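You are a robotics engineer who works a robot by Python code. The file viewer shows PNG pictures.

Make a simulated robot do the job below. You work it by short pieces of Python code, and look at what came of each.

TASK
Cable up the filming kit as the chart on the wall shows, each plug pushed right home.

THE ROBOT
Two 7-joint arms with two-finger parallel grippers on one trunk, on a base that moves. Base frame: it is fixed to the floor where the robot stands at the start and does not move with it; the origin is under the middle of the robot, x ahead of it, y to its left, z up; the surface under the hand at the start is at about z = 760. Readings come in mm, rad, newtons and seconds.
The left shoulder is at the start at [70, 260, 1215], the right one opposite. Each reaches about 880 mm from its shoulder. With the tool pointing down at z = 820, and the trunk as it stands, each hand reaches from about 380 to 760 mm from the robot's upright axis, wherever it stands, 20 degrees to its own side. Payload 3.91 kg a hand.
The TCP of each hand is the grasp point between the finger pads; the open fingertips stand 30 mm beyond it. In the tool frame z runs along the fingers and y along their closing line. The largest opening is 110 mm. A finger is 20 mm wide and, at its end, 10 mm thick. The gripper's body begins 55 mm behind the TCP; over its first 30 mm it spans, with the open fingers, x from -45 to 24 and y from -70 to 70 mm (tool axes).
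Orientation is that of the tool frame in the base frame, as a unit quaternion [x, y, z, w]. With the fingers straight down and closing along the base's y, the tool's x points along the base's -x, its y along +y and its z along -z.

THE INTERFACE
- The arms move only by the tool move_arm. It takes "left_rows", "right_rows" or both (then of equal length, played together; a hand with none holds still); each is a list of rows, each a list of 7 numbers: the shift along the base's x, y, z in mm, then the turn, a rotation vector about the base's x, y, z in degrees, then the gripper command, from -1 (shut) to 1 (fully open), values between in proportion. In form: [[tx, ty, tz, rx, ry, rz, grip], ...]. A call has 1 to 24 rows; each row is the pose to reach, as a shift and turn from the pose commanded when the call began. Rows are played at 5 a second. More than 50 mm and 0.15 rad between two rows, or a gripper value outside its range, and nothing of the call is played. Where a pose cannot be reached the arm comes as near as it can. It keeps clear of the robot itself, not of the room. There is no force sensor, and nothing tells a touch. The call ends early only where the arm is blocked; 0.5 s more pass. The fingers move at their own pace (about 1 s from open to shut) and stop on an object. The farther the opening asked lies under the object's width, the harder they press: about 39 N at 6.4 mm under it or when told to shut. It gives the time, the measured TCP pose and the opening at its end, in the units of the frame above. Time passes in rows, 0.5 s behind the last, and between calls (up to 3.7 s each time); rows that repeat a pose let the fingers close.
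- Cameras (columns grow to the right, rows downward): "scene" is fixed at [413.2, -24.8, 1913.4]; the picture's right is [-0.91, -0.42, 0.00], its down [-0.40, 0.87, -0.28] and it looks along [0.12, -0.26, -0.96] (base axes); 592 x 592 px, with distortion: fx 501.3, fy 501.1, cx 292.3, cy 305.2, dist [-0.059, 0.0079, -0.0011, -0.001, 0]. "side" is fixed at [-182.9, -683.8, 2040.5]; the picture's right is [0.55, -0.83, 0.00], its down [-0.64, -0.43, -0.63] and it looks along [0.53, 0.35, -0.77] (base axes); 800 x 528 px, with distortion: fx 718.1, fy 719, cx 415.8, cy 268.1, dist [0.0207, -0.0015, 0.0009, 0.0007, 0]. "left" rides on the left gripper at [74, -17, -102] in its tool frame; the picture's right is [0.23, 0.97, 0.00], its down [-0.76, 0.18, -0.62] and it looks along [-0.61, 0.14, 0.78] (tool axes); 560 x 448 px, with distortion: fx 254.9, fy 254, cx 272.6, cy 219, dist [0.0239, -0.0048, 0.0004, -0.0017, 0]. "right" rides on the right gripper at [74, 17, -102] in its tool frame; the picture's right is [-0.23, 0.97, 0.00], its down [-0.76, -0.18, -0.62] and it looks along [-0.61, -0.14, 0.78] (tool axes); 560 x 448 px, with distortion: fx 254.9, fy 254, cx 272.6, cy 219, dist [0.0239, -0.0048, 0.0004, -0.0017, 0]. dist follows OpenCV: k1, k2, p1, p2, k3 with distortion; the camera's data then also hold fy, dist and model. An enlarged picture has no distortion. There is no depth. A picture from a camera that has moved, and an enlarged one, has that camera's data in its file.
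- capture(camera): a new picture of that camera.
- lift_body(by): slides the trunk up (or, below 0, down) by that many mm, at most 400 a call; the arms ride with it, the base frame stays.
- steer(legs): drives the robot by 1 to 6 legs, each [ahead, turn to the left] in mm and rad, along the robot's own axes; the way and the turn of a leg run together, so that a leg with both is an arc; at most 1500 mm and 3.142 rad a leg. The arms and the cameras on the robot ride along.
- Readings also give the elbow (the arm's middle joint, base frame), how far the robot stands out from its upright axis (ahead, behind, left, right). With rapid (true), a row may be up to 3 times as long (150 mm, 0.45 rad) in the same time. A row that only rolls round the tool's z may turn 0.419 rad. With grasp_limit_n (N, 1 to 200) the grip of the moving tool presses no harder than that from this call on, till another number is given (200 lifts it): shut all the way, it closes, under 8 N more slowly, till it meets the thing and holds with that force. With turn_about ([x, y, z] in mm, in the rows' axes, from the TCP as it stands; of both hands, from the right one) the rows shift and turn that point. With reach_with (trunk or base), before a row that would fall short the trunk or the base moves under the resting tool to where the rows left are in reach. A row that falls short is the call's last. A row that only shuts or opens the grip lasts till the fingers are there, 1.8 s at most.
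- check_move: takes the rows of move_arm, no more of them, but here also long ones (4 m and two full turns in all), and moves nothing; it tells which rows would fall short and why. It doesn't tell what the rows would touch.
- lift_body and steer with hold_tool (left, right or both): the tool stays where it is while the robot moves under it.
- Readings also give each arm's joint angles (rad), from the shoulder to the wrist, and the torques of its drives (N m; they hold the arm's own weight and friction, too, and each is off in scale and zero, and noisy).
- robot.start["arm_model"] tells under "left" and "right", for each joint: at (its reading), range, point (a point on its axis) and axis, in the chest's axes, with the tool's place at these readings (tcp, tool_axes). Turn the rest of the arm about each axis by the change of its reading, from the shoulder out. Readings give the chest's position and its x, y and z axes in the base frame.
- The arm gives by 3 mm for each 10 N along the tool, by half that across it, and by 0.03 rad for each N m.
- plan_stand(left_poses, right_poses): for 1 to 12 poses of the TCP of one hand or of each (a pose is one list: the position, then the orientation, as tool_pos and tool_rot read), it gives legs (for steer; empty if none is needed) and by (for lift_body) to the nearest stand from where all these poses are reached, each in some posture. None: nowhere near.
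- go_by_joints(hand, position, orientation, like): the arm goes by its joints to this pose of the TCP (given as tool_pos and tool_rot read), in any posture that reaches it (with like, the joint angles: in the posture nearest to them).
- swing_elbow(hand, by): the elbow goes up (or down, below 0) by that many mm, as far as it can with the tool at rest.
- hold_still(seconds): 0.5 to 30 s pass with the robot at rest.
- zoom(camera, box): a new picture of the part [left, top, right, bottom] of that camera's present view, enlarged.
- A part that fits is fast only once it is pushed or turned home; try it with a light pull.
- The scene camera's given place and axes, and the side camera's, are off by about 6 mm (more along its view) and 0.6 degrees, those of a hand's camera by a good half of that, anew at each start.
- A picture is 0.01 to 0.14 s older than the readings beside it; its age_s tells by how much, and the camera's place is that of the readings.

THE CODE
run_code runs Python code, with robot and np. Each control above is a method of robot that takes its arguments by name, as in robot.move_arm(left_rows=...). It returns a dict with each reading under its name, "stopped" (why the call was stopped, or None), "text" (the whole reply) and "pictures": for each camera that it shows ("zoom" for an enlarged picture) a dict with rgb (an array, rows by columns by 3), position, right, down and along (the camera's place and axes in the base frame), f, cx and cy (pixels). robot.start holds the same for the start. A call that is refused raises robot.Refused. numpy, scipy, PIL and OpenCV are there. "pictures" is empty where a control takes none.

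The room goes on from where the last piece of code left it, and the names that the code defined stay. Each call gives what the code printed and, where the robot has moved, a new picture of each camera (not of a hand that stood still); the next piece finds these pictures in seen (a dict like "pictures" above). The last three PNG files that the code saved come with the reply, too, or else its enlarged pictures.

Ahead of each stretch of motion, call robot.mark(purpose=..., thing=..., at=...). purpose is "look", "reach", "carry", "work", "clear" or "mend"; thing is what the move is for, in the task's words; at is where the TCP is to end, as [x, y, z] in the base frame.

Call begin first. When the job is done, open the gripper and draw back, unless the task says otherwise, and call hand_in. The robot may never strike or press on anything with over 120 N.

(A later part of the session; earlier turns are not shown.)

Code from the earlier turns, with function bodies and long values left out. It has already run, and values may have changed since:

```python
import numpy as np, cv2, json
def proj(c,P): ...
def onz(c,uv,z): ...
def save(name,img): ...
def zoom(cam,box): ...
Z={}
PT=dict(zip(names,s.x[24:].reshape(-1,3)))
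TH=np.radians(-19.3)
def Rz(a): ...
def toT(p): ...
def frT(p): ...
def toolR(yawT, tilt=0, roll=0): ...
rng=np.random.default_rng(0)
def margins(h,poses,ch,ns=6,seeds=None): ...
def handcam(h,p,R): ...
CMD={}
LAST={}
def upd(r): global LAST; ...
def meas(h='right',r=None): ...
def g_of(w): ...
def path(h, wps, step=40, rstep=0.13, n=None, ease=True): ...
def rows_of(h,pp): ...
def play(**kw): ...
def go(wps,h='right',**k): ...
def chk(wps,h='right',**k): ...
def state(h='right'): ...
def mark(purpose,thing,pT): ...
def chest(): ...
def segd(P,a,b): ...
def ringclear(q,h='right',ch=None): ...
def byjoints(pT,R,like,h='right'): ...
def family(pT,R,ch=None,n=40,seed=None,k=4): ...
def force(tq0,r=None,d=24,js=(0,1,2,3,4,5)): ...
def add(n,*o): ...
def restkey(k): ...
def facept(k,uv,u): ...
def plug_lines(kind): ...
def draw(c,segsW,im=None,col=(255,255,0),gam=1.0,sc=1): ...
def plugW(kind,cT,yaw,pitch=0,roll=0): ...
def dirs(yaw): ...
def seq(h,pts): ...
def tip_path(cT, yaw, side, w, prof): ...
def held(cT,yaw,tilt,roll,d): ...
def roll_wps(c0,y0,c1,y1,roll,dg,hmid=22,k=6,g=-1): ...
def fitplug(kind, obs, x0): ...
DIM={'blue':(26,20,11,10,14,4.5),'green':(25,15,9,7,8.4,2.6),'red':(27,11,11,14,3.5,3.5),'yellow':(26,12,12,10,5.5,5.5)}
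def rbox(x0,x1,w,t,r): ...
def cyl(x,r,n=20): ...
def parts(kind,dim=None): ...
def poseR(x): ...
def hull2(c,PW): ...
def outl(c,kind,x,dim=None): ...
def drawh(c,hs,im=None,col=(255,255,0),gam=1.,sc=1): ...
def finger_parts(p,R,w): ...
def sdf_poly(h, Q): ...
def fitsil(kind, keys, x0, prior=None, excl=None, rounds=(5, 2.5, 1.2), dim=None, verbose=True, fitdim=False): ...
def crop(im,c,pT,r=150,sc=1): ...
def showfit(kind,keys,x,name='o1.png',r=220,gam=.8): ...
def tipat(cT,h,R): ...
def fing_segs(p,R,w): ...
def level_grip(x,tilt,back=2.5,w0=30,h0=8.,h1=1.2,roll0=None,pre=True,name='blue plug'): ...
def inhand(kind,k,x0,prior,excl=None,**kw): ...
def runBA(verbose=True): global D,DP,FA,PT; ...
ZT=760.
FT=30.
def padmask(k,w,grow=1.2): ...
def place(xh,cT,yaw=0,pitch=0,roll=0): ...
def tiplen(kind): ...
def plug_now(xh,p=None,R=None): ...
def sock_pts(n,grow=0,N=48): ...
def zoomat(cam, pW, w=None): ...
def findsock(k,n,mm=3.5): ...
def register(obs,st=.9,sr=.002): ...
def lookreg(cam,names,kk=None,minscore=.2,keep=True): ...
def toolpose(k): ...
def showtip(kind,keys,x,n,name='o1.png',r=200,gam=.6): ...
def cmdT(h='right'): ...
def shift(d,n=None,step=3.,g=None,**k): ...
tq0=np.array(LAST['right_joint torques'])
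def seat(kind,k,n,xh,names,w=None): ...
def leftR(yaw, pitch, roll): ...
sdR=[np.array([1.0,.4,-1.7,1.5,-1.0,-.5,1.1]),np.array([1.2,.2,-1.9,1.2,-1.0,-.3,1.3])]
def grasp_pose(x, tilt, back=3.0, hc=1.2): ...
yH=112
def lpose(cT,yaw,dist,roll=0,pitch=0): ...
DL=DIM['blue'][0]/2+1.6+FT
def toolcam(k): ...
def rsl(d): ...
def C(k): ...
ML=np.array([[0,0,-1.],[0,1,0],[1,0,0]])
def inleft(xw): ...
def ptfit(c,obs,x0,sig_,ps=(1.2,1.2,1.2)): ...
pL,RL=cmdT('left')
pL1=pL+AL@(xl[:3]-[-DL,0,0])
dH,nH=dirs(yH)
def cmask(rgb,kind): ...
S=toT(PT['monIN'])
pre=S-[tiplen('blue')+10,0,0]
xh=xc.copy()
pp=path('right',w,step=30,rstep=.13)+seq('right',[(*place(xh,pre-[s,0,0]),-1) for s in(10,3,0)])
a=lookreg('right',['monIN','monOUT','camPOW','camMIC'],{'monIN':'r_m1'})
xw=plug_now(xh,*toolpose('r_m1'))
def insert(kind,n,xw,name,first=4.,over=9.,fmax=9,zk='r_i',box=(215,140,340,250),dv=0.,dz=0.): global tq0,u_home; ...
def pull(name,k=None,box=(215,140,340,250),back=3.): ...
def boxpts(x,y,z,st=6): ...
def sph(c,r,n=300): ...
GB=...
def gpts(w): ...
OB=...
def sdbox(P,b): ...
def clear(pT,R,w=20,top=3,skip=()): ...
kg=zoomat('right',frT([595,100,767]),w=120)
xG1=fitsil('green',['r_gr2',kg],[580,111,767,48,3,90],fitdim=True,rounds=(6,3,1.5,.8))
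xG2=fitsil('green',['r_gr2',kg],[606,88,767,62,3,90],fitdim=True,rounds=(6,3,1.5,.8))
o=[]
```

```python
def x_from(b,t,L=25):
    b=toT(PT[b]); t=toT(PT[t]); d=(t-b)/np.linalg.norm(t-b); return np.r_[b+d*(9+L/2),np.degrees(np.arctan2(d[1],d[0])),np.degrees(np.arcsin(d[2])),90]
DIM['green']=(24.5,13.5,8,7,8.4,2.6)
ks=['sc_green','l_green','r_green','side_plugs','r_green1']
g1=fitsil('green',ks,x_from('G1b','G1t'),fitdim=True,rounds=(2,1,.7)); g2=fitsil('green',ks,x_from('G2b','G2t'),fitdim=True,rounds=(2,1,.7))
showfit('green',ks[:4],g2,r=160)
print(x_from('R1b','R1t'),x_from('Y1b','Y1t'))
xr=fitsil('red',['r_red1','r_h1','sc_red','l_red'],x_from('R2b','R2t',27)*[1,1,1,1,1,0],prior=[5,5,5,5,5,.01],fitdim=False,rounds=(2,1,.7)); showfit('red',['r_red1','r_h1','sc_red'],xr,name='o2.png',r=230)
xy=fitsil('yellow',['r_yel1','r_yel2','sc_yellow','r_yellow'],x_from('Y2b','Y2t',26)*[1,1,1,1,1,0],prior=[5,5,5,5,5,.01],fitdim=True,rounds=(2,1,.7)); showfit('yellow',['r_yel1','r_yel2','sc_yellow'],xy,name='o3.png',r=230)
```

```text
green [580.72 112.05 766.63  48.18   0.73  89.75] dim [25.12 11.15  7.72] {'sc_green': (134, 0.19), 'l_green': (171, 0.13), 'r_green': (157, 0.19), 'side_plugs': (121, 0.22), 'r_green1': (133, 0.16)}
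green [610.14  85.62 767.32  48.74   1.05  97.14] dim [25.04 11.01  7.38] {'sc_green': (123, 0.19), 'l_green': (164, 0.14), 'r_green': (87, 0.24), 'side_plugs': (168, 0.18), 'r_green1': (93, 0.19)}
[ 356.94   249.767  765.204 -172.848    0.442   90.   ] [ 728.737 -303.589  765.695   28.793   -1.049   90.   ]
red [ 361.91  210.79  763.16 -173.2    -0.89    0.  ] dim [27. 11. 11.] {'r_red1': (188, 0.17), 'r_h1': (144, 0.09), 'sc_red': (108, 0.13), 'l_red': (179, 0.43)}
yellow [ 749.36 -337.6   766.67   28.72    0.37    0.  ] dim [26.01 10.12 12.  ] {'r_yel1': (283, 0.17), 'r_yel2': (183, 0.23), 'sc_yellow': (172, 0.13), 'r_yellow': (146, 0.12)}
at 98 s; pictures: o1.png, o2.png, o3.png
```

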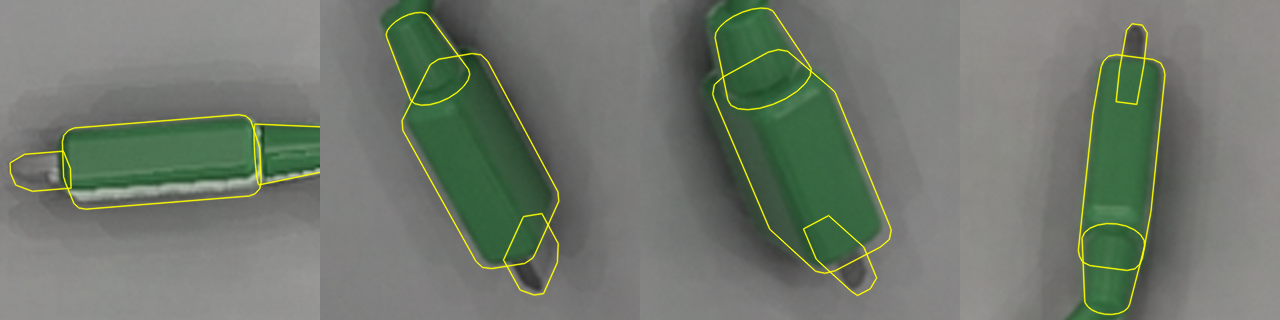

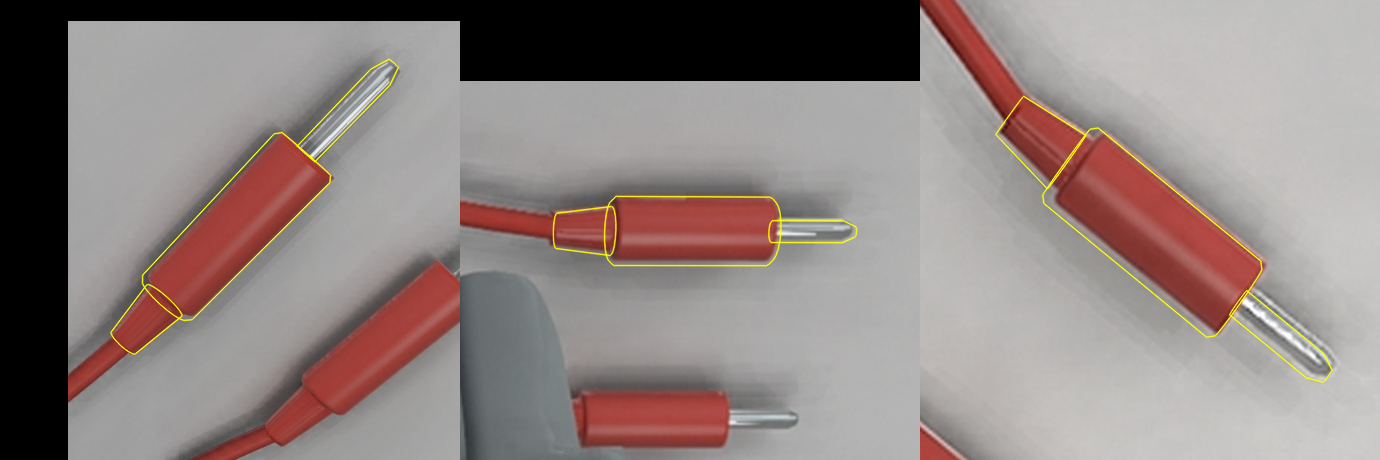

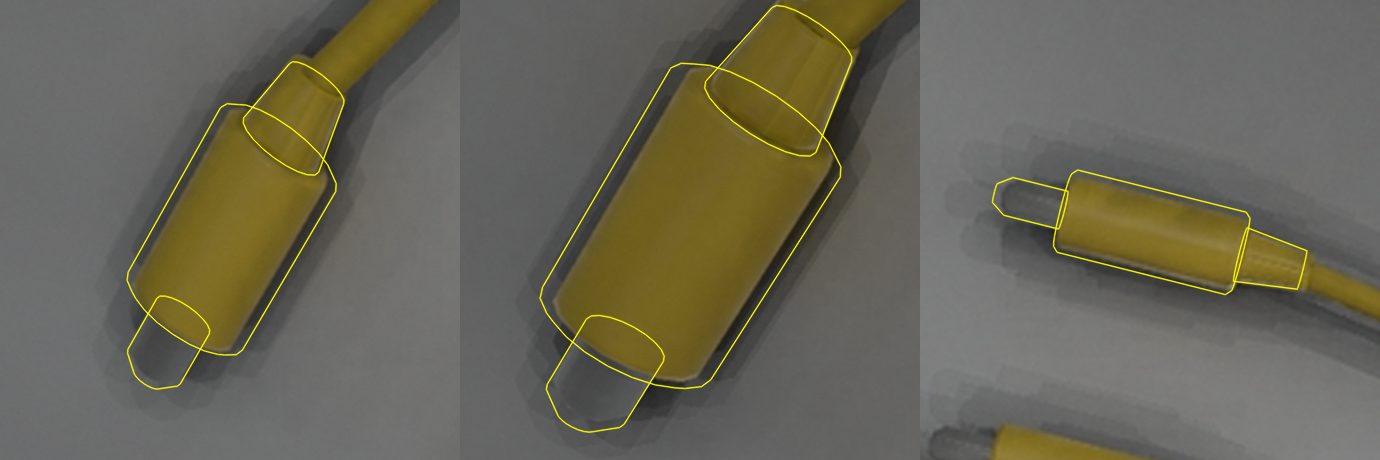

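```python
DIM['green']=(25.3,12.3,7.4,6.7,8.3,2.5); DIM['red']=(26,10,10,14,3.5,3.5); DIM['yellow']=(26,10.6,10.6,9.5,5.5,5.5)
ks_=zoomat('side',frT([560,50,766]))
def init_from(k,rear,front,z):
    a=toT(onz(C(k),rear,z)); b=toT(onz(C(k),front,z)); d=b-a; return np.r_[(a+b)/2,np.degrees(np.arctan2(d[1],d[0])),0,90]
xG1=fitsil('green',[kg,ks_],[580.5,112,766.2,47,0,90],prior=[5,5,1,10,2,5],rounds=(3,1.5,.8))
x0=init_from(kg,(95,345),(295,365),766.2); print(x0)
xG2=fitsil('green',[kg,ks_],x0,prior=[5,5,1,10,2,5],rounds=(3,1.5,.8))
o=[]
for k in(kg,ks_): c=C(k); o.append(drawh(c,outl(c,'green',xG1)+outl(c,'green',xG2),gam=.8)[:445])
save('o1.png',np.hstack(o))
OB['cableVID']=((575,616),(25,48),(800,866))
def gp(x,tilt,roll,back=3.5,hc=1.):
    d,n=dirs(x[3]); R=toolR(x[3],tilt,roll); a=np.array(x[:3])-d*back; dep=24.5
    for _ in range(5):
        p=toT(frT(a)-R[:,2]*dep); low=min((toT(R@np.array([xx,yy,FT]))+p)[2] for xx in(-10,10) for yy in(-17,17)); dep+=(low-ZT-hc)/-R[2,2]
    return p,R,dep
for nm,x in(('G1',xG1),('G2',xG2)):
    for tilt,roll in((0,0),(10,0),(10,-10),(10,-20),(0,-20),(20,-20),(10,-30)):
        p,R,dep=gp(x,tilt,roll); m,Q,_=margins('right',[(frT(p),R)],chest(),seeds=sdR+[np.array(LAST['right_joint angles'])]); print(nm,tilt,roll,'dep',round(dep,1),np.round(m,2),clear(p,R,16))
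```

```text
green [580.31 112.57 766.46  48.71   0.6   94.51] dim [25.3 12.3  7.4] {'r_a32': (156, 0.1), 'side_a33': (168, 0.13)}
[613.176  83.075 766.2    66.399   0.     90.   ]
green [613.05  83.94 766.25  65.34  -0.1   93.81] dim [25.3 12.3  7.4] {'r_a32': (177, 0.08), 'side_a33': (99, 0.18)}
G1 0 0 dep 23.2 [0.45] [(5.5, 'housing', 'cableVID'), (8.0, 'rail', 'cableVID'), (8.1, 'housing', 'plugVID')]
G1 10 0 dep -28.9 [0.57] [(-6.7, 'housing', 'cableVID'), (-1.4, 'rail', 'cableVID'), (7.9, 'housing', 'plugVID')]
G1 10 -10 dep -120.6 [0.55] [(1.9, 'rail', 'table'), (4.7, 'housing', 'cableVID'), (7.8, 'rail', 'cableVID')]
G1 10 -20 dep -212.6 [0.42] [(-48.8, 'rail', 'table'), (-33.1, 'housing', 'table'), (-23.9, 'box', 'table')]
G1 0 -20 dep -157.8 [0.36] [(-20.5, 'rail', 'table'), (-4.3, 'housing', 'table'), (-3.0, 'box', 'table')]
G1 20 -20 dep -271.3 [0.39] [(-76.1, 'rail', 'table'), (-61.4, 'housing', 'table'), (-61.2, 'cam', 'table')]
G1 10 -30 dep -311.2 [0.12] [(-95.3, 'rail', 'table'), (-81.2, 'housing', 'table'), (-66.5, 'box', 'table')]
G2 0 0 dep 16.7 [0.48] [(-11.7, 'housing', 'lens'), (-11.2, 'housing', 'camera'), (-10.2, 'rail', 'camera')]
G2 10 0 dep -35.4 [0.63] [(-11.8, 'housing', 'camera'), (-8.0, 'housing', 'cableVID'), (-7.2, 'wrist', 'cableVID')]
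G2 10 -10 dep -127.2 [0.67] [(-9.3, 'wrist', 'cableVID'), (-5.3, 'wrist', 'plugVID'), (-4.9, 'housing', 'cableVID')]
G2 10 -20 dep -219.6 [0.45] [(-52.1, 'rail', 'table'), (-36.4, 'housing', 'table'), (-27.3, 'box', 'table')]
G2 0 -20 dep -164.6 [0.44] [(-23.9, 'rail', 'table'), (-7.6, 'housing', 'table'), (-6.3, 'box', 'table')]
G2 20 -20 dep -278.7 [0.35] [(-79.4, 'rail', 'table'), (-64.7, 'housing', 'table'), (-64.6, 'cam', 'table')]
G2 10 -30 dep -318.8 [0.1] [(-98.7, 'rail', 'table'), (-84.5, 'housing', 'table'), (-69.8, 'box', 'table')]
at 98 s; pictures: o1.png
```

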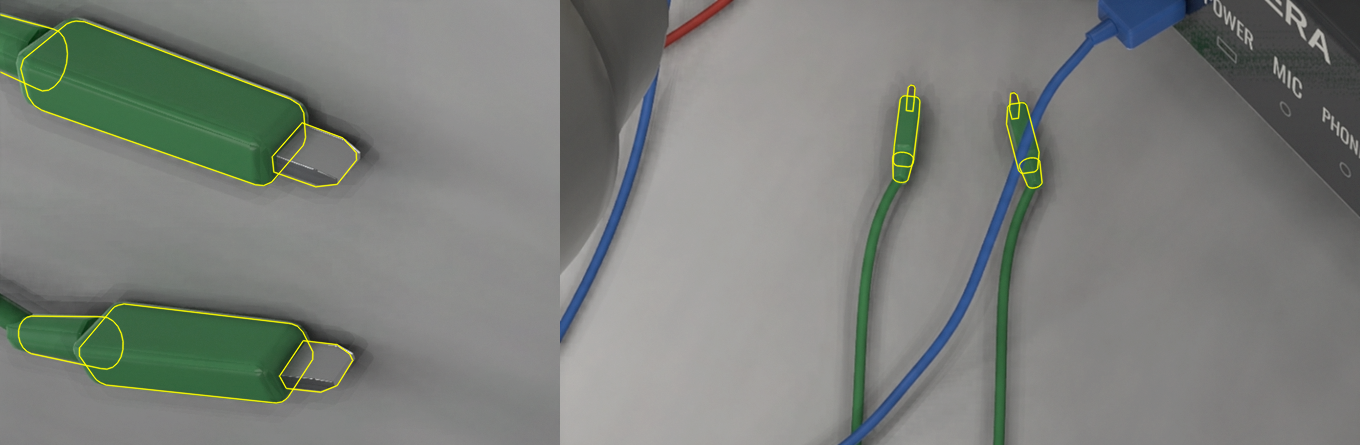

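```python
def gp(x,tilt,roll,back=3.5,hc=1.,dyaw=0,wo=15):
    d,n=dirs(x[3]); R=toolR(x[3]+dyaw,tilt,roll); a=np.array(x[:3])-d*back; dep=24.5
    for _ in range(3):
        p=toT(frT(a)-R[:,2]*dep); low=min((toT(R@np.array([xx,yy,FT]))+p)[2] for xx in(-10,10) for yy in(-wo/2-9,wo/2+9)); dep-=(low-ZT-hc)/-R[2,2]
    return toT(frT(a)-R[:,2]*dep),R,dep
for nm,x,L in(('G1',xG1,((0,0,0),(5,0,0),(5,-8,0),(10,-10,0),(5,0,-10))),('G2',xG2,((5,-10,0),(5,-15,0),(5,-20,0),(0,-20,0),(10,-20,0),(5,-25,0),(5,-15,-15),(10,-10,-25),(10,0,-40),(5,-15,15),(5,-20,15)))):
    for tilt,roll,dy in L:
        p,R,dep=gp(x,tilt,roll,dyaw=dy); m,Q,_=margins('right',[(frT(p),R)],chest(),seeds=sdR+[np.array(LAST['right_joint angles'])]); print(nm,tilt,roll,dy,'dep',round(dep,1),np.round(m,2),clear(p,R,16))
```

```text
G1 0 0 0 dep 24.5 [0.45] [(5.5, 'housing', 'cableVID'), (8.0, 'rail', 'cableVID'), (8.1, 'housing', 'plugVID')]
G1 5 0 0 dep 25.4 [0.49] [(-0.8, 'housing', 'cableVID'), (1.5, 'rail', 'cableVID'), (7.8, 'housing', 'plugVID')]
G1 5 -8 0 dep 27.7 [0.41] [(10.1, 'housing', 'cableVID'), (10.4, 'rail', 'cableVID'), (21.9, 'rail', 'plugVID')]
G1 10 -10 0 dep 29.1 [0.42] [(6.5, 'housing', 'cableVID'), (6.7, 'rail', 'cableVID'), (25.1, 'rail', 'plugVID')]
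G1 5 0 -10 dep 25.4 [0.46] [(-3.5, 'housing', 'cableVID'), (-1.1, 'rail', 'cableVID'), (9.7, 'housing', 'plugVID')]
G2 5 -10 0 dep 28.4 [0.47] [(-5.6, 'rail', 'plugVID'), (-2.4, 'rail', 'cableVID'), (1.4, 'housing', 'cableVID')]
G2 5 -15 0 dep 29.9 [0.43] [(-4.7, 'rail', 'plugVID'), (-1.5, 'rail', 'cableVID'), (4.5, 'housing', 'cableVID')]
G2 5 -20 0 dep 31.3 [0.38] [(-3.6, 'rail', 'plugVID'), (-1.4, 'rail', 'cableVID'), (7.7, 'housing', 'cableVID')]
G2 0 -20 0 dep 30.4 [0.34] [(-2.7, 'rail', 'plugVID'), (4.5, 'rail', 'cableVID'), (13.2, 'housing', 'plugVID')]
G2 10 -20 0 dep 32.2 [0.44] [(-7.4, 'rail', 'cableVID'), (-4.2, 'rail', 'plugVID'), (0.7, 'housing', 'cableVID')]
G2 5 -25 0 dep 32.8 [0.33] [(0.9, 'rail', 'cableVID'), (2.6, 'rail', 'plugVID'), (10.7, 'housing', 'cableVID')]
G2 5 -15 -15 dep 29.9 [0.37] [(-5.1, 'rail', 'plugVID'), (-4.1, 'rail', 'cableVID'), (6.4, 'housing', 'cableVID')]
G2 10 -10 -25 dep 29.3 [0.42] [(-10.0, 'rail', 'cableVID'), (-5.6, 'rail', 'plugVID'), (-0.1, 'housing', 'cableVID')]
G2 10 0 -40 dep 26.4 [0.45] [(-11.0, 'rail', 'cableVID'), (-6.2, 'housing', 'cableVID'), (-4.4, 'rail', 'plugVID')]
G2 5 -15 15 dep 29.9 [0.49] [(-6.0, 'rail', 'plugVID'), (0.4, 'rail', 'cableVID'), (1.6, 'housing', 'cableVID')]
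G2 5 -20 15 dep 31.3 [0.47] [(-5.9, 'rail', 'plugVID'), (0.6, 'rail', 'cableVID'), (2.9, 'housing', 'cableVID')]
at 98 s; pictures: none, as the robot has not moved
```

```python
Z['side_gc']=zoom('side',[300,265,500,455])
def orthoT(c,z,ur,vr,s=2.,grid=50):
    us=np.arange(ur[1],ur[0],-1/s); vs=np.arange(vr[1],vr[0],-1/s); X,Y=np.meshgrid(us,vs,indexing='ij')
    uv=proj(c,frT(np.stack([X.ravel(),Y.ravel(),np.full(X.size,z)],1))).reshape(*X.shape,2).astype(np.float32)
    im=cv2.remap(np.ascontiguousarray(c['rgb']),uv[...,0],uv[...,1],cv2.INTER_CUBIC); o=im.copy()
    for x in range(int(np.ceil(ur[0]/grid))*grid,int(ur[1]),grid):
        r=int((ur[1]-x)*s); cv2.line(o,(0,r),(im.shape[1],r),(255,255,0),1)
        for a in(im,o): cv2.putText(a,str(x),(2,r-2),0,0.4,(255,255,0),1)
    for y in range(int(np.ceil(vr[0]/grid))*grid,int(vr[1]),grid):
        r=int((vr[1]-y)*s); cv2.line(o,(r,0),(r,im.shape[0]),(255,255,0),1)
        for a in(im,o): cv2.putText(a,str(y),(r+2,12),0,0.4,(255,255,0),1)
    return cv2.addWeighted(im,.8,o,.2,0)
save('o1.png',orthoT(C('side_gc'),762,(280,680),(-240,240)))
```

```text
at 98 s; pictures: o1.png
```

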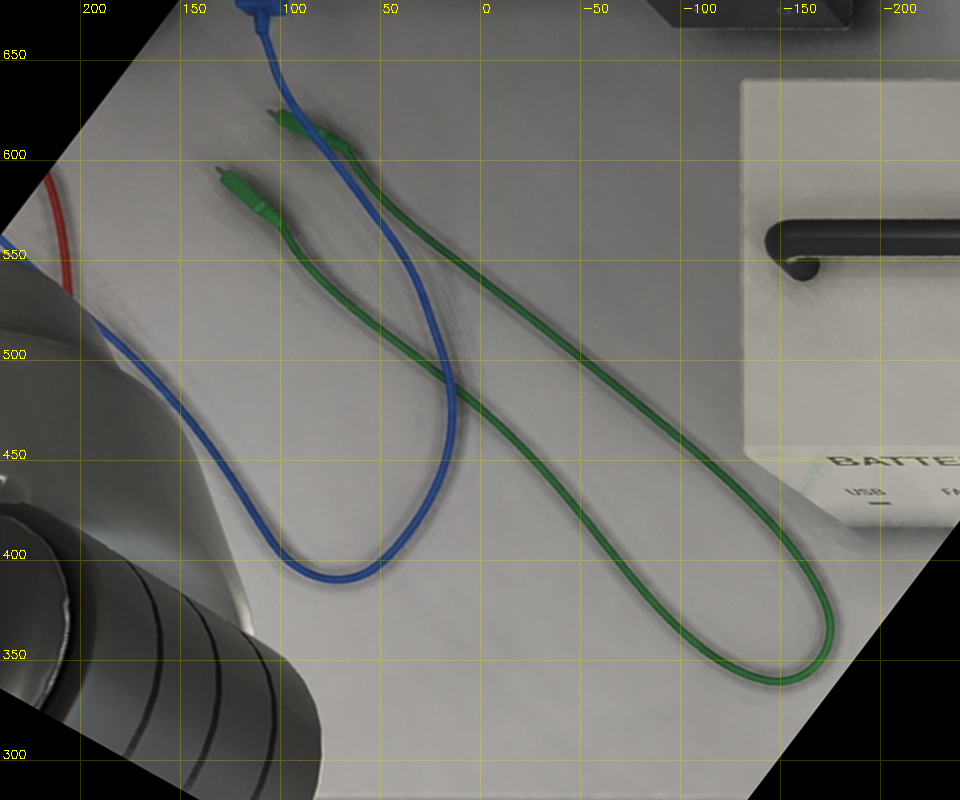

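```python
p,R=cmdT(); p=p+[1.5,0,0]
mark('clear','blue plug',p+[-30,0,30])
play(right=seq('right',[(p,R,g_of(28))]*3))
Rc=toolR(52,0,0); pc=np.array([525,-19.3,789.6])
w=[(p+[-4,0,20],R,g_of(28)),(p+[-40,-20,45],toolR(8,9),g_of(28)),([535,90,885],toolR(35,4),g_of(20)),([523,-12,865],Rc,g_of(16)),(pc+[0,0,36],Rc,g_of(16))]
pp=path('right',w,step=34)+seq('right',[(pc+[0,0,s],Rc,g_of(16)) for s in(18,7,2,0)])
print(len(pp),robot.check_move(right_rows=rows_of('right',pp))['text'],min(clear(toT(p_),R_,20,top=1,skip=('plugMON',))[0] for p_,R_,g in pp[2:]))
mark('reach','green cable',pc)
play(right=pp)
Z['r_gc']=zoom('right',[222,120,322,215]); k=zoomat('scene',PT['monIN'])
```

```text
right t 98.4 T [632.3 240.4 839. ] err [ 0.9 -0.7  0.2] [ 0.37  0.14 -0.01] w 27.8 q [ 1.26  0.08 -1.65  0.68 -1.17 -0.26  2.75] elb [ 501.   29. 1177.] tq [27.71, -0.67, 3.22, 0.45, 0.22, -0.05, 0.09]
16 every row is in reach (19.3, 'finger', 'cableVID')
right t 101.9 T [524.7 -20.6 790.9] err [-0.3 -1.3  1.3] [0.31 0.36 0.18] w 16.7 q [ 1.14  0.77 -1.82  1.75 -1.07 -0.39  2.18] elb [ 558. -227. 1165.] tq [17.37, 3.41, 4.24, 1.54, 0.19, 0.01, 0.05]
at 102 s; pictures: scene, right, side, 281_zoom.png, 283_zoom.png
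```

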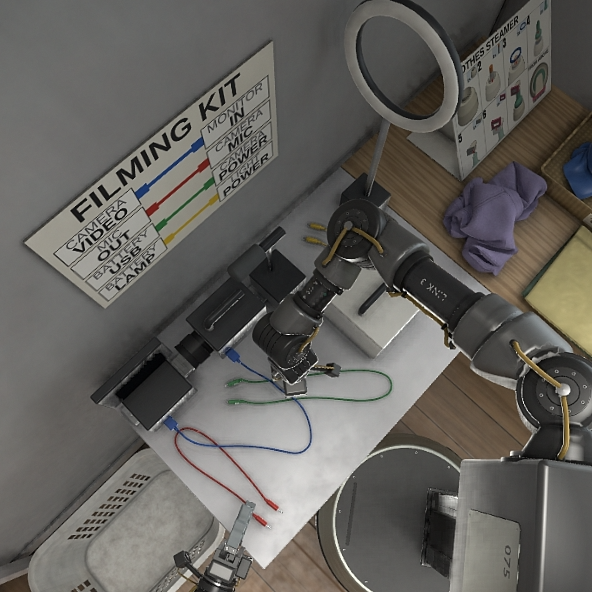

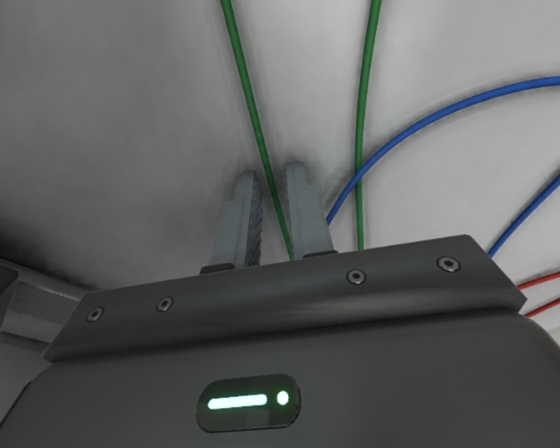

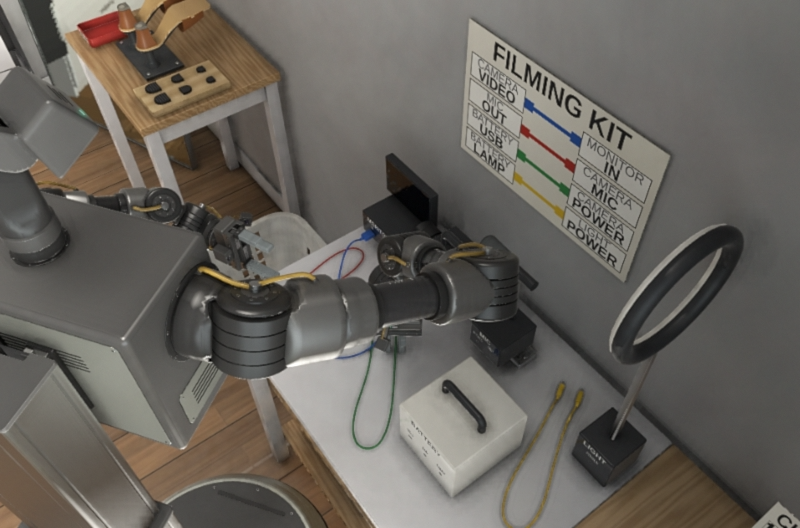

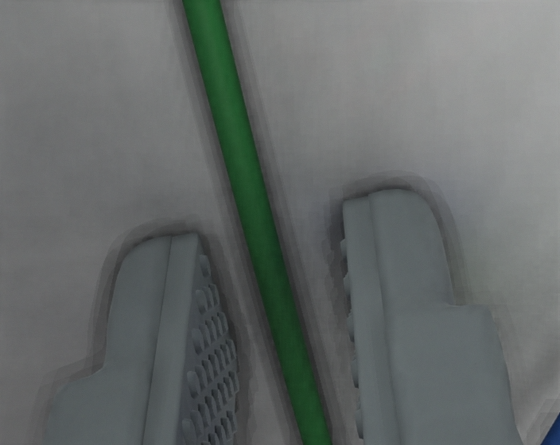

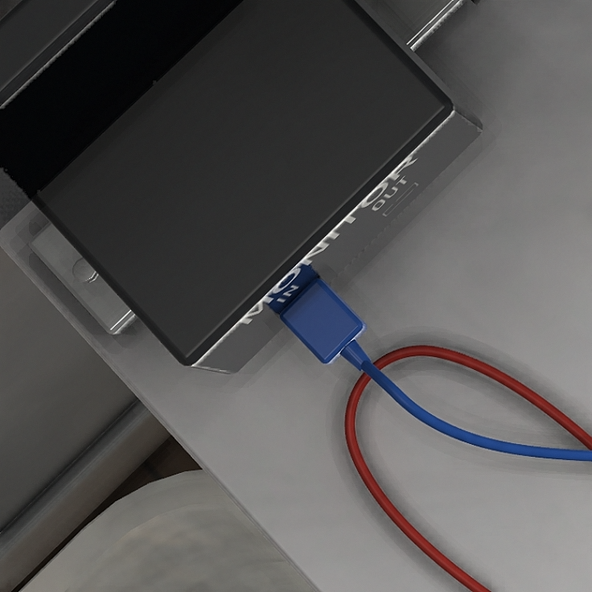

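```python
mark('carry','green cable',[420,-113,794])
go([(pc+[0,0,.3],Rc,-1)],n=1,grasp_limit_n=15)
if LAST['right_gripper_width']>1.5:
    Re=toolR(47,0,-4)
    w=[(pc+[-8,-9,10],Rc,-1),([440,-98,802],Re,-1),([422,-112,795],Re,-1)]
    print(clear(np.array(w[-1][0]),Re,10))
    go(w,step=17)
    p,R=cmdT(); mark('clear','green cable',p+[0,0,20])
    play(right=seq('right',[(p,R,g_of(16))]*2))
    Z['sc_gc']=zoom('scene',[250,310,420,480]); Z['side_gc2']=zoom('side',[300,265,500,485])
```

```text
right t 103.1 T [524.8 -20.2 790.9] err [-0.2 -0.9  1. ] [0.4  0.43 0.18] w 2.7 q [ 1.14  0.77 -1.82  1.75 -1.06 -0.39  2.17] elb [ 556. -230. 1167.] tq [17.5, 4.14, 4.39, 1.51, 0.26, 0.16, 0.03]
[(17.4, 'housing', 'battery'), (19.0, 'rail', 'battery'), (47.0, 'finger', 'battery')]
right t 105.6 T [ 421.6 -111.2  795. ] err [-0.4  0.8  0. ] [0.25 0.22 0.1 ] w 3.4 q [ 1.02  0.9  -1.9   2.14 -1.12 -0.73  2.51] elb [ 539. -285. 1151.] tq [14.3, 5.54, 2.68, 3.77, -0.11, 0.05, 0.1]
right t 106.6 T [ 421.6 -111.1  794.9] err [-0.4  0.9 -0.1] [0.09 0.25 0.2 ] w 16.0 q [ 1.02  0.9  -1.9   2.14 -1.12 -0.73  2.51] elb [ 539. -285. 1151.] tq [13.72, 6.07, 2.91, 3.62, -0.02, 0.08, 0.05]
at 107 s; pictures: scene, right, side, 288_zoom.png, 289_zoom.png
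```

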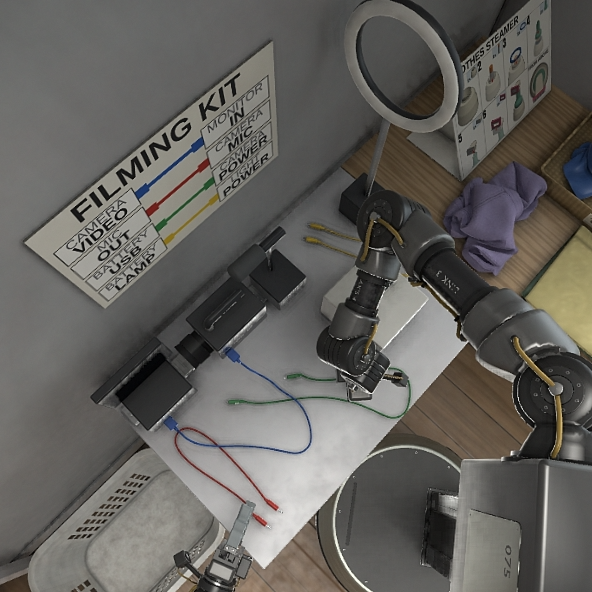

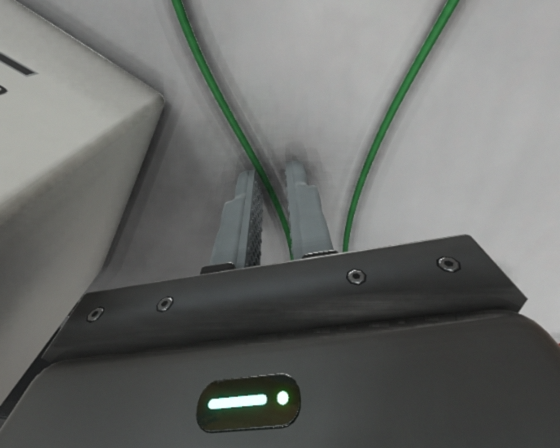

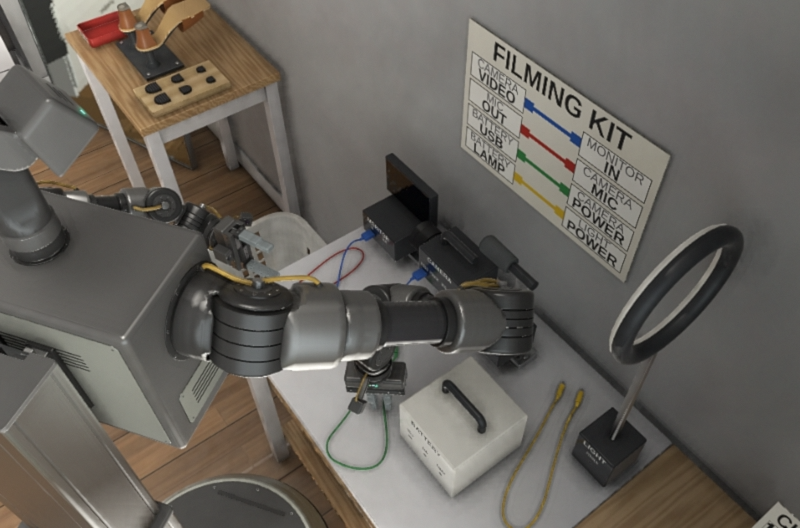

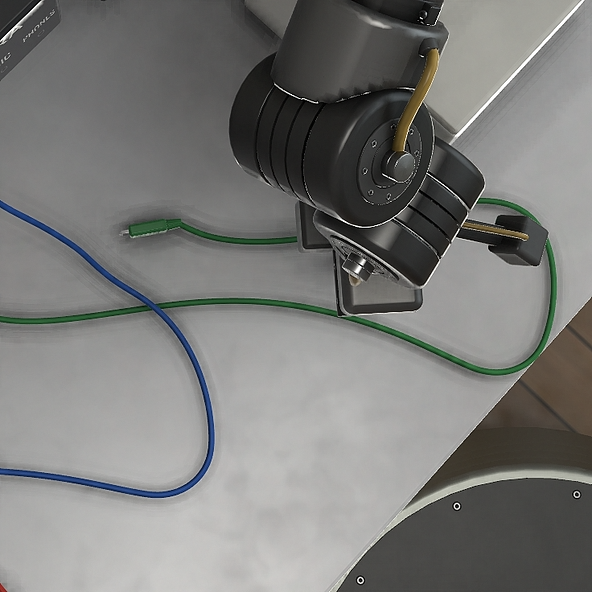

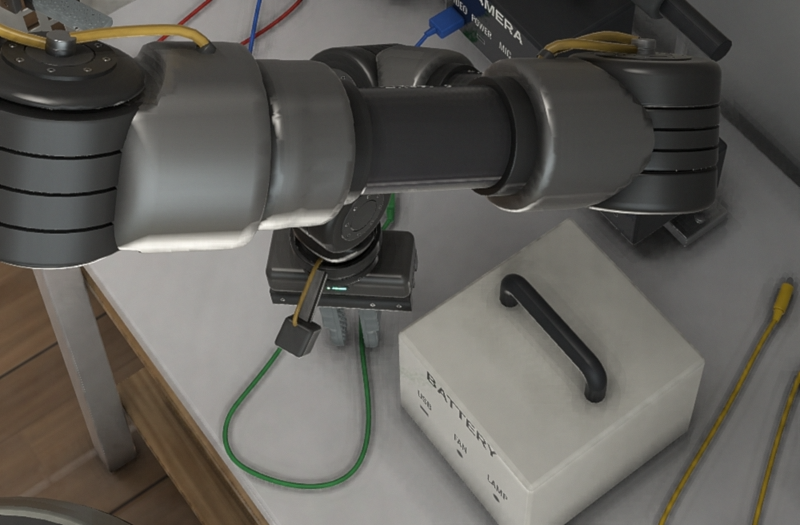

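```python
kk=zoomat('right',frT([415,-217,805]),w=130)
k=zoomat('scene',frT([515,-12,766]))
x0=init_from('sc_gc',(168,225),(131,231),770); print(x0)
xG2=fitsil('green',[k],np.r_[x0[:2],766.2,x0[3:]],prior=[5,5,.1,10,.3,1],rounds=(3,1.5,.8))
TILT=5; pg,Rg=grasp_pose(xG2,TILT,back=3.5,hc=1.0)
hov=toT(frT(pg)-Rg[:,2]*22)
p,R=cmdT(); w=[(p+[3,3,18],R,g_of(16)),(hov+[-12,-12,4],Rg,g_of(18)),(hov,Rg,g_of(18))]
print(clear(pg,Rg,18))
mark('reach','green plug',pg); go(w,step=26)
def refine(kind,x,z,roll,name='o1.png'):
    kk=zoomat('right',frT(x[:3])); ex=padmask(kk,LAST['right_gripper_width'],.9)
    x=fitsil(kind,[kk],np.r_[x[:2],z,x[3],0,roll],prior=[5,5,.1,10,.3,1.5 if kind=='green' else .01],rounds=(3,1.5,.8),excl={kk:ex}); showfit(kind,[kk],x,name=name); return x
xG2=refine('green',xG2,766.2,90)
```

```text
[524.455 -22.988 770.     53.217   0.     90.   ]
green [526.23 -22.94 766.2   54.12  -0.    80.53] dim [25.3 12.3  7.4] {'sc_a36': (166, 0.1)}
[(32.7, 'box', 'cableVID'), (54.6, 'rail', 'cableVID'), (54.7, 'housing', 'cableVID')]
right t 108.8 T [522.5 -30.4 813.2] err [ 0.8 -1.3 -0.5] [0.22 0.25 0.25] w 18.7 q [ 1.14  0.86 -1.78  1.88 -1.04 -0.47  2.14] elb [ 555. -258. 1177.] tq [18.31, 4.99, 4.82, 2.25, 0.11, 0.17, 0.04]
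green [526.91 -21.6  766.2   52.71  -0.01  88.55] dim [25.3 12.3  7.4] {'r_a37': (197, 0.08)}
at 109 s; pictures: scene, right, side, o1.png
```

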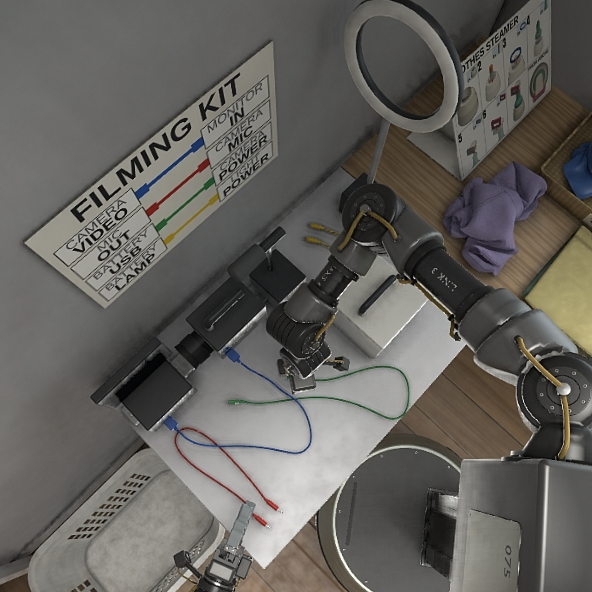

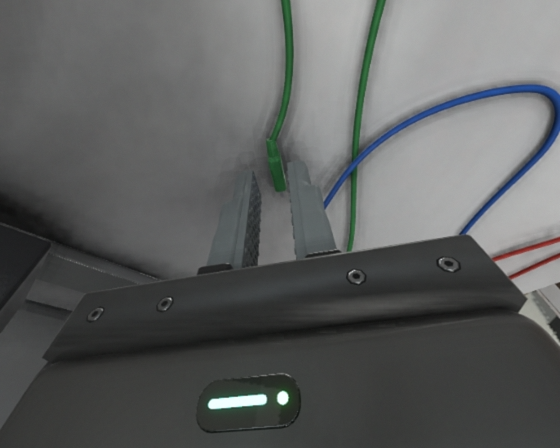

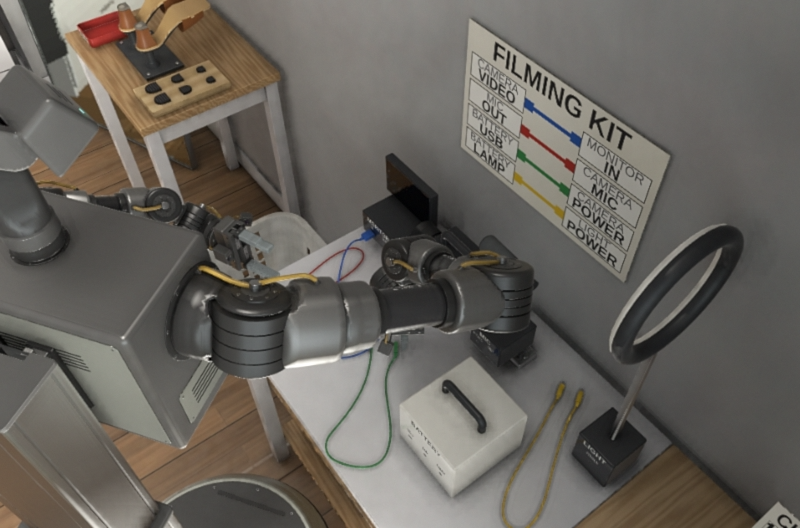

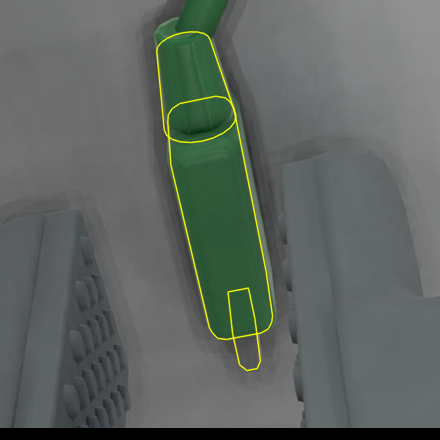

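```python
def grip_at(x,tilt,name,back=3.5,hc=1.,w=16,comp=.7):
    e=toT(meas()[0]-CMD['right'][0])*[1,1,0]*comp
    pg,Rg=grasp_pose(x,tilt,back=back,hc=hc); pg=pg-e
    mark('reach',name,pg)
    play(right=seq('right',[(toT(frT(pg)-Rg[:,2]*s),Rg,g_of(w)) for s in(13,5,1.2,0)]))
    go([(pg,Rg,-1)],n=1,grasp_limit_n=200); return pg,Rg
pg,Rg=grip_at(xG2,TILT,'green plug')
Z['r_g2']=zoom('right',[222,135,322,225])
def inhand_table(kind,k,z,tilt,roll,u0=3.5):
    # plug still lying on the table: its height fixes the depth in the hand
    p,R=meas(); dep=(toT(p)[2]-z)/np.cos(np.radians(tilt))+u0*np.tan(np.radians(tilt))*-1*-1*0
    return inhand(kind,k,[u0,0,-(toT(p)[2]-z+u0*np.sin(np.radians(tilt)))/np.cos(np.radians(tilt))+0,0,-tilt,roll],[10,.2,.5,.5,.3,.5 if kind in('green','blue') else .01],excl=padmask(k,LAST['right_gripper_width']),rounds=(2,1,.7))
xh=inhand_table('green','r_g2',766.2,TILT,90)
def lift(by):
    upd(robot.lift_body(by=by))
    for h in CMD: CMD[h]=(CMD[h][0]+[0,0,by],CMD[h][1]); state(h)
HO=np.array([430,150,950.])
def to_meet(kind,xh,pre=(),name='green plug'):
    global DL
    DL=DIM[kind][0]/2+1.2+FT
    wr=list(pre)+[(*place(xh,HO,yH,0,90),-1)]; wl=[(*lpose(HO,yH,DL+30),g_of(16))]
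    n=max(len(path('right',wr,step=30)),len(path('left',wl,step=30,rstep=.14)))
    pr=path('right',wr,n=n,step=30); pl=path('left',wl,n=n,step=30)
    t=robot.check_move(left_rows=rows_of('left',pl),right_rows=rows_of('right',pr))['text']; print(n,t)
    if 'every row' in t:
        mark('carry',name+' to the left hand',wr[-1][0]); play(left=pl,right=pr)
        return zoomat('left',frT(HO+dH*10),w=100)
if 6<LAST['right_gripper_width']<9:
    mark('carry','green plug to the left hand',place(xh,HO,yH,0,90)[0])
    lift(90)
    kl=to_meet('green',xh)
```

```text
right t 110.1 T [521.8 -27.2 791. ] err [-1.1 -1.9 -0.8] [0.1  0.33 0.1 ] w 16.6 q [ 1.11  0.83 -1.81  1.82 -0.97 -0.48  2.12] elb [ 554. -253. 1164.] tq [17.4, 4.39, 4.64, 2.22, 0.2, 0.07, 0.05]
right t 110.9 T [521.9 -27.  791.1] err [-1.  -1.8 -0.7] [0.1  0.32 0.24] w 6.6 q [ 1.11  0.83 -1.81  1.82 -0.97 -0.48  2.12] elb [ 549. -250. 1166.] tq [17.41, 5.42, 4.59, 2.29, 0.24, 0.06, 0.04]
green [  5.33   0.   -25.3   -0.01  -5.    90.  ] dim [25.3 12.3  7.4] {'T:r_g2': (12, 0.03)}
left t 112.6 T [388.  254.2 986.4] err [-0.6 -0.8 -2.2] [0.25 0.27 0.22] w 79.8 q [ 0.76  0.38 -1.28  1.2  -0.63  0.84 -1.14] elb [  59.  492. 1130.] tq [18.73, 1.6, 6.8, 4.79, 0.7, 0.83, 0.05]
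right t 112.6 T [522.7 -26.  880.8] err [-0.2 -0.7 -1. ] [0.1  0.32 0.24] w 6.6 q [ 1.11  0.83 -1.82  1.82 -0.97 -0.48  2.12] elb [ 553. -252. 1257.] tq [18.27, 4.82, 4.81, 2.6, 0.13, 0.17, 0.07]
13 every row is in reach
left t 115.9 T [401.2 218.7 949.4] err [-1.2  0.2 -0.6] [-0.29 -0.05  0.11] w 21.3 q [ 0.83  0.29 -1.69  1.09 -0.05  0.92 -2.39] elb [  94.  473. 1134.] tq [18.84, -0.68, 6.59, 3.22, 1.04, 0.73, 0.05]
right t 115.9 T [432.2 142.2 973.8] err [-0.6 -0.8 -0.9] [-0.05  0.2   0.14] w 6.6 q [ 1.36  0.38 -1.82  1.88 -1.22 -0.29  1.67] elb [ 557.  -71. 1302.] tq [21.65, 0.86, 5.62, 1.65, 0.29, 0.04, 0.07]
at 116 s; pictures: scene, right, left, side, o1.png
```

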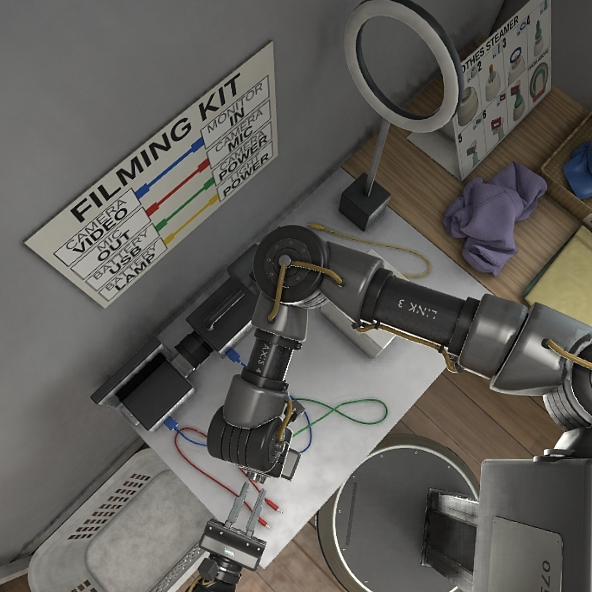

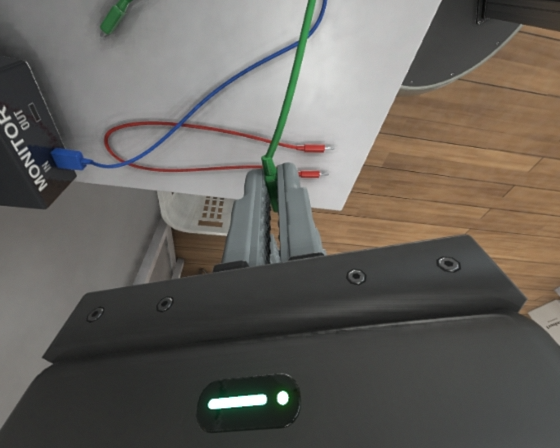

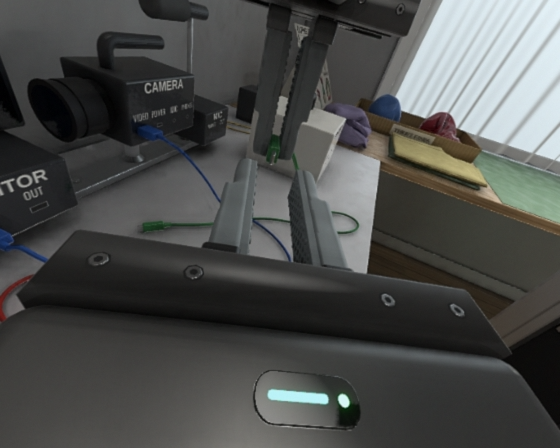

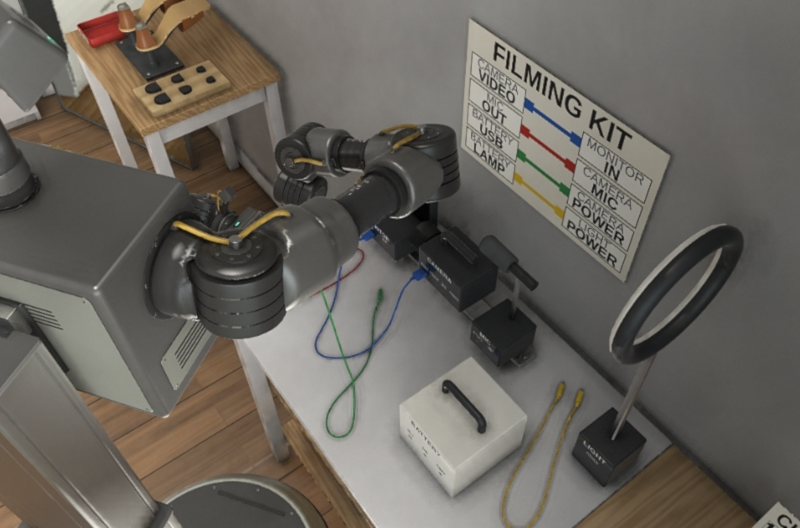

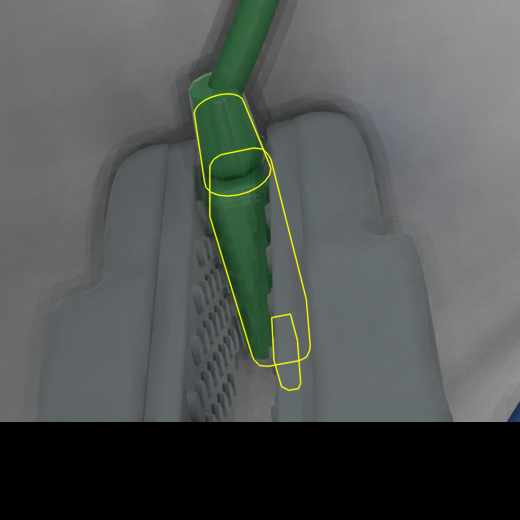

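```python
xh=np.array([4.2,0,-25.3,0,-5,90]); xl0=inleft(plug_now(xh)); print(xl0)
Z['L:'+kl]=Z[kl]; c=C('L:'+kl)
im=drawh(c,[],gam=.75,sc=2); a=crop(im,c,xl0[:3]+[10,0,0],260,2).copy(); b=crop(drawh(c,outl(c,'green',xl0),gam=.75,sc=2),c,xl0[:3]+[10,0,0],260,2)
print((proj(c,frT(xl0[:3]+[10,0,0]))[0]*2).astype(int)-260)
save('o1.png',np.hstack([a,b]))
```

```text
[-76.092   0.132  -0.813   0.038   0.315  90.135]
[300 197]
at 116 s; pictures: o1.png
```

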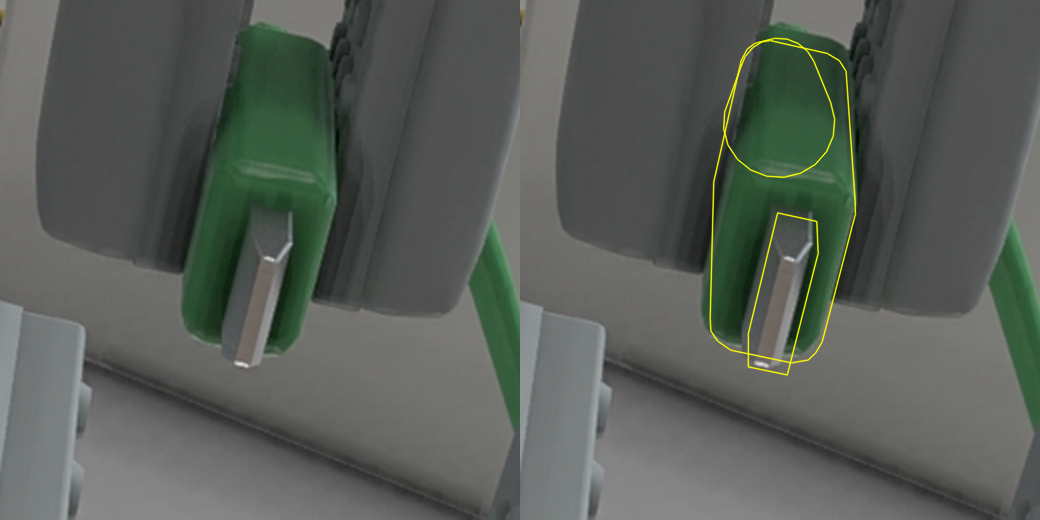

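```python
def un(uv,off,sc=2): return ((uv[0]+off[0]+.5)/sc-.5,(uv[1]+off[1]+.5)/sc-.5)
Lh=12.65; off=(300,197)
xl=ptfit(c,[((Lh,4.15,0),un((271,209),off)),((Lh+6.7,3.2,0),un((270,262),off)),((Lh+6.7,-3.2,0),un((242,365),off))],xl0,2.)
def left_take(kind,xl,gap=.7,name='green plug'):
    global pL1,RL
    pL,RL=cmdT('left'); AL=Rz(TH).T@RL@ML.T
    pL1=pL+AL@(xl[:3]-[-(DIM[kind][0]/2+gap+FT),0,0])
    mark('reach',name+' blade',pL1)
    play(left=seq('left',[(pL1+dH*s,RL,g_of(11)) for s in(20,10,4,1,-.6)]))
    k=zoomat('left',frT(HO+dH*12),w=100); Z['L:'+k]=Z[k]; c=C('L:'+k); xe=np.r_[-(DIM[kind][0]/2+gap+FT),0,0,xl[3:]]
    save('o1.png',crop(drawh(c,outl(c,kind,xe),gam=.75,sc=2),c,xe[:3]+[10,0,0],300,2)); print('kin',inleft(plug_now(xh)))
left_take('green',xl)
```

```text
[-76.22  -0.37  -0.35] [-0.1 -0.4 -0.5  1.3  0.7 -0.7 -0.1 -0.4  0.4]
left t 117.3 T [414.6 188.7 949. ] err [-0.6  1.2 -0.7] [-0.36 -0.01  0.05] w 11.0 q [ 0.82  0.23 -1.69  1.08 -0.04  0.88 -2.38] elb [ 106.  457. 1128.] tq [19.68, -1.37, 6.2, 3.74, 1.06, 0.64, 0.04]
kin [-42.5     1.245   0.01    0.097   0.37   90.076]
at 117 s; pictures: scene, left, side, o1.png
```

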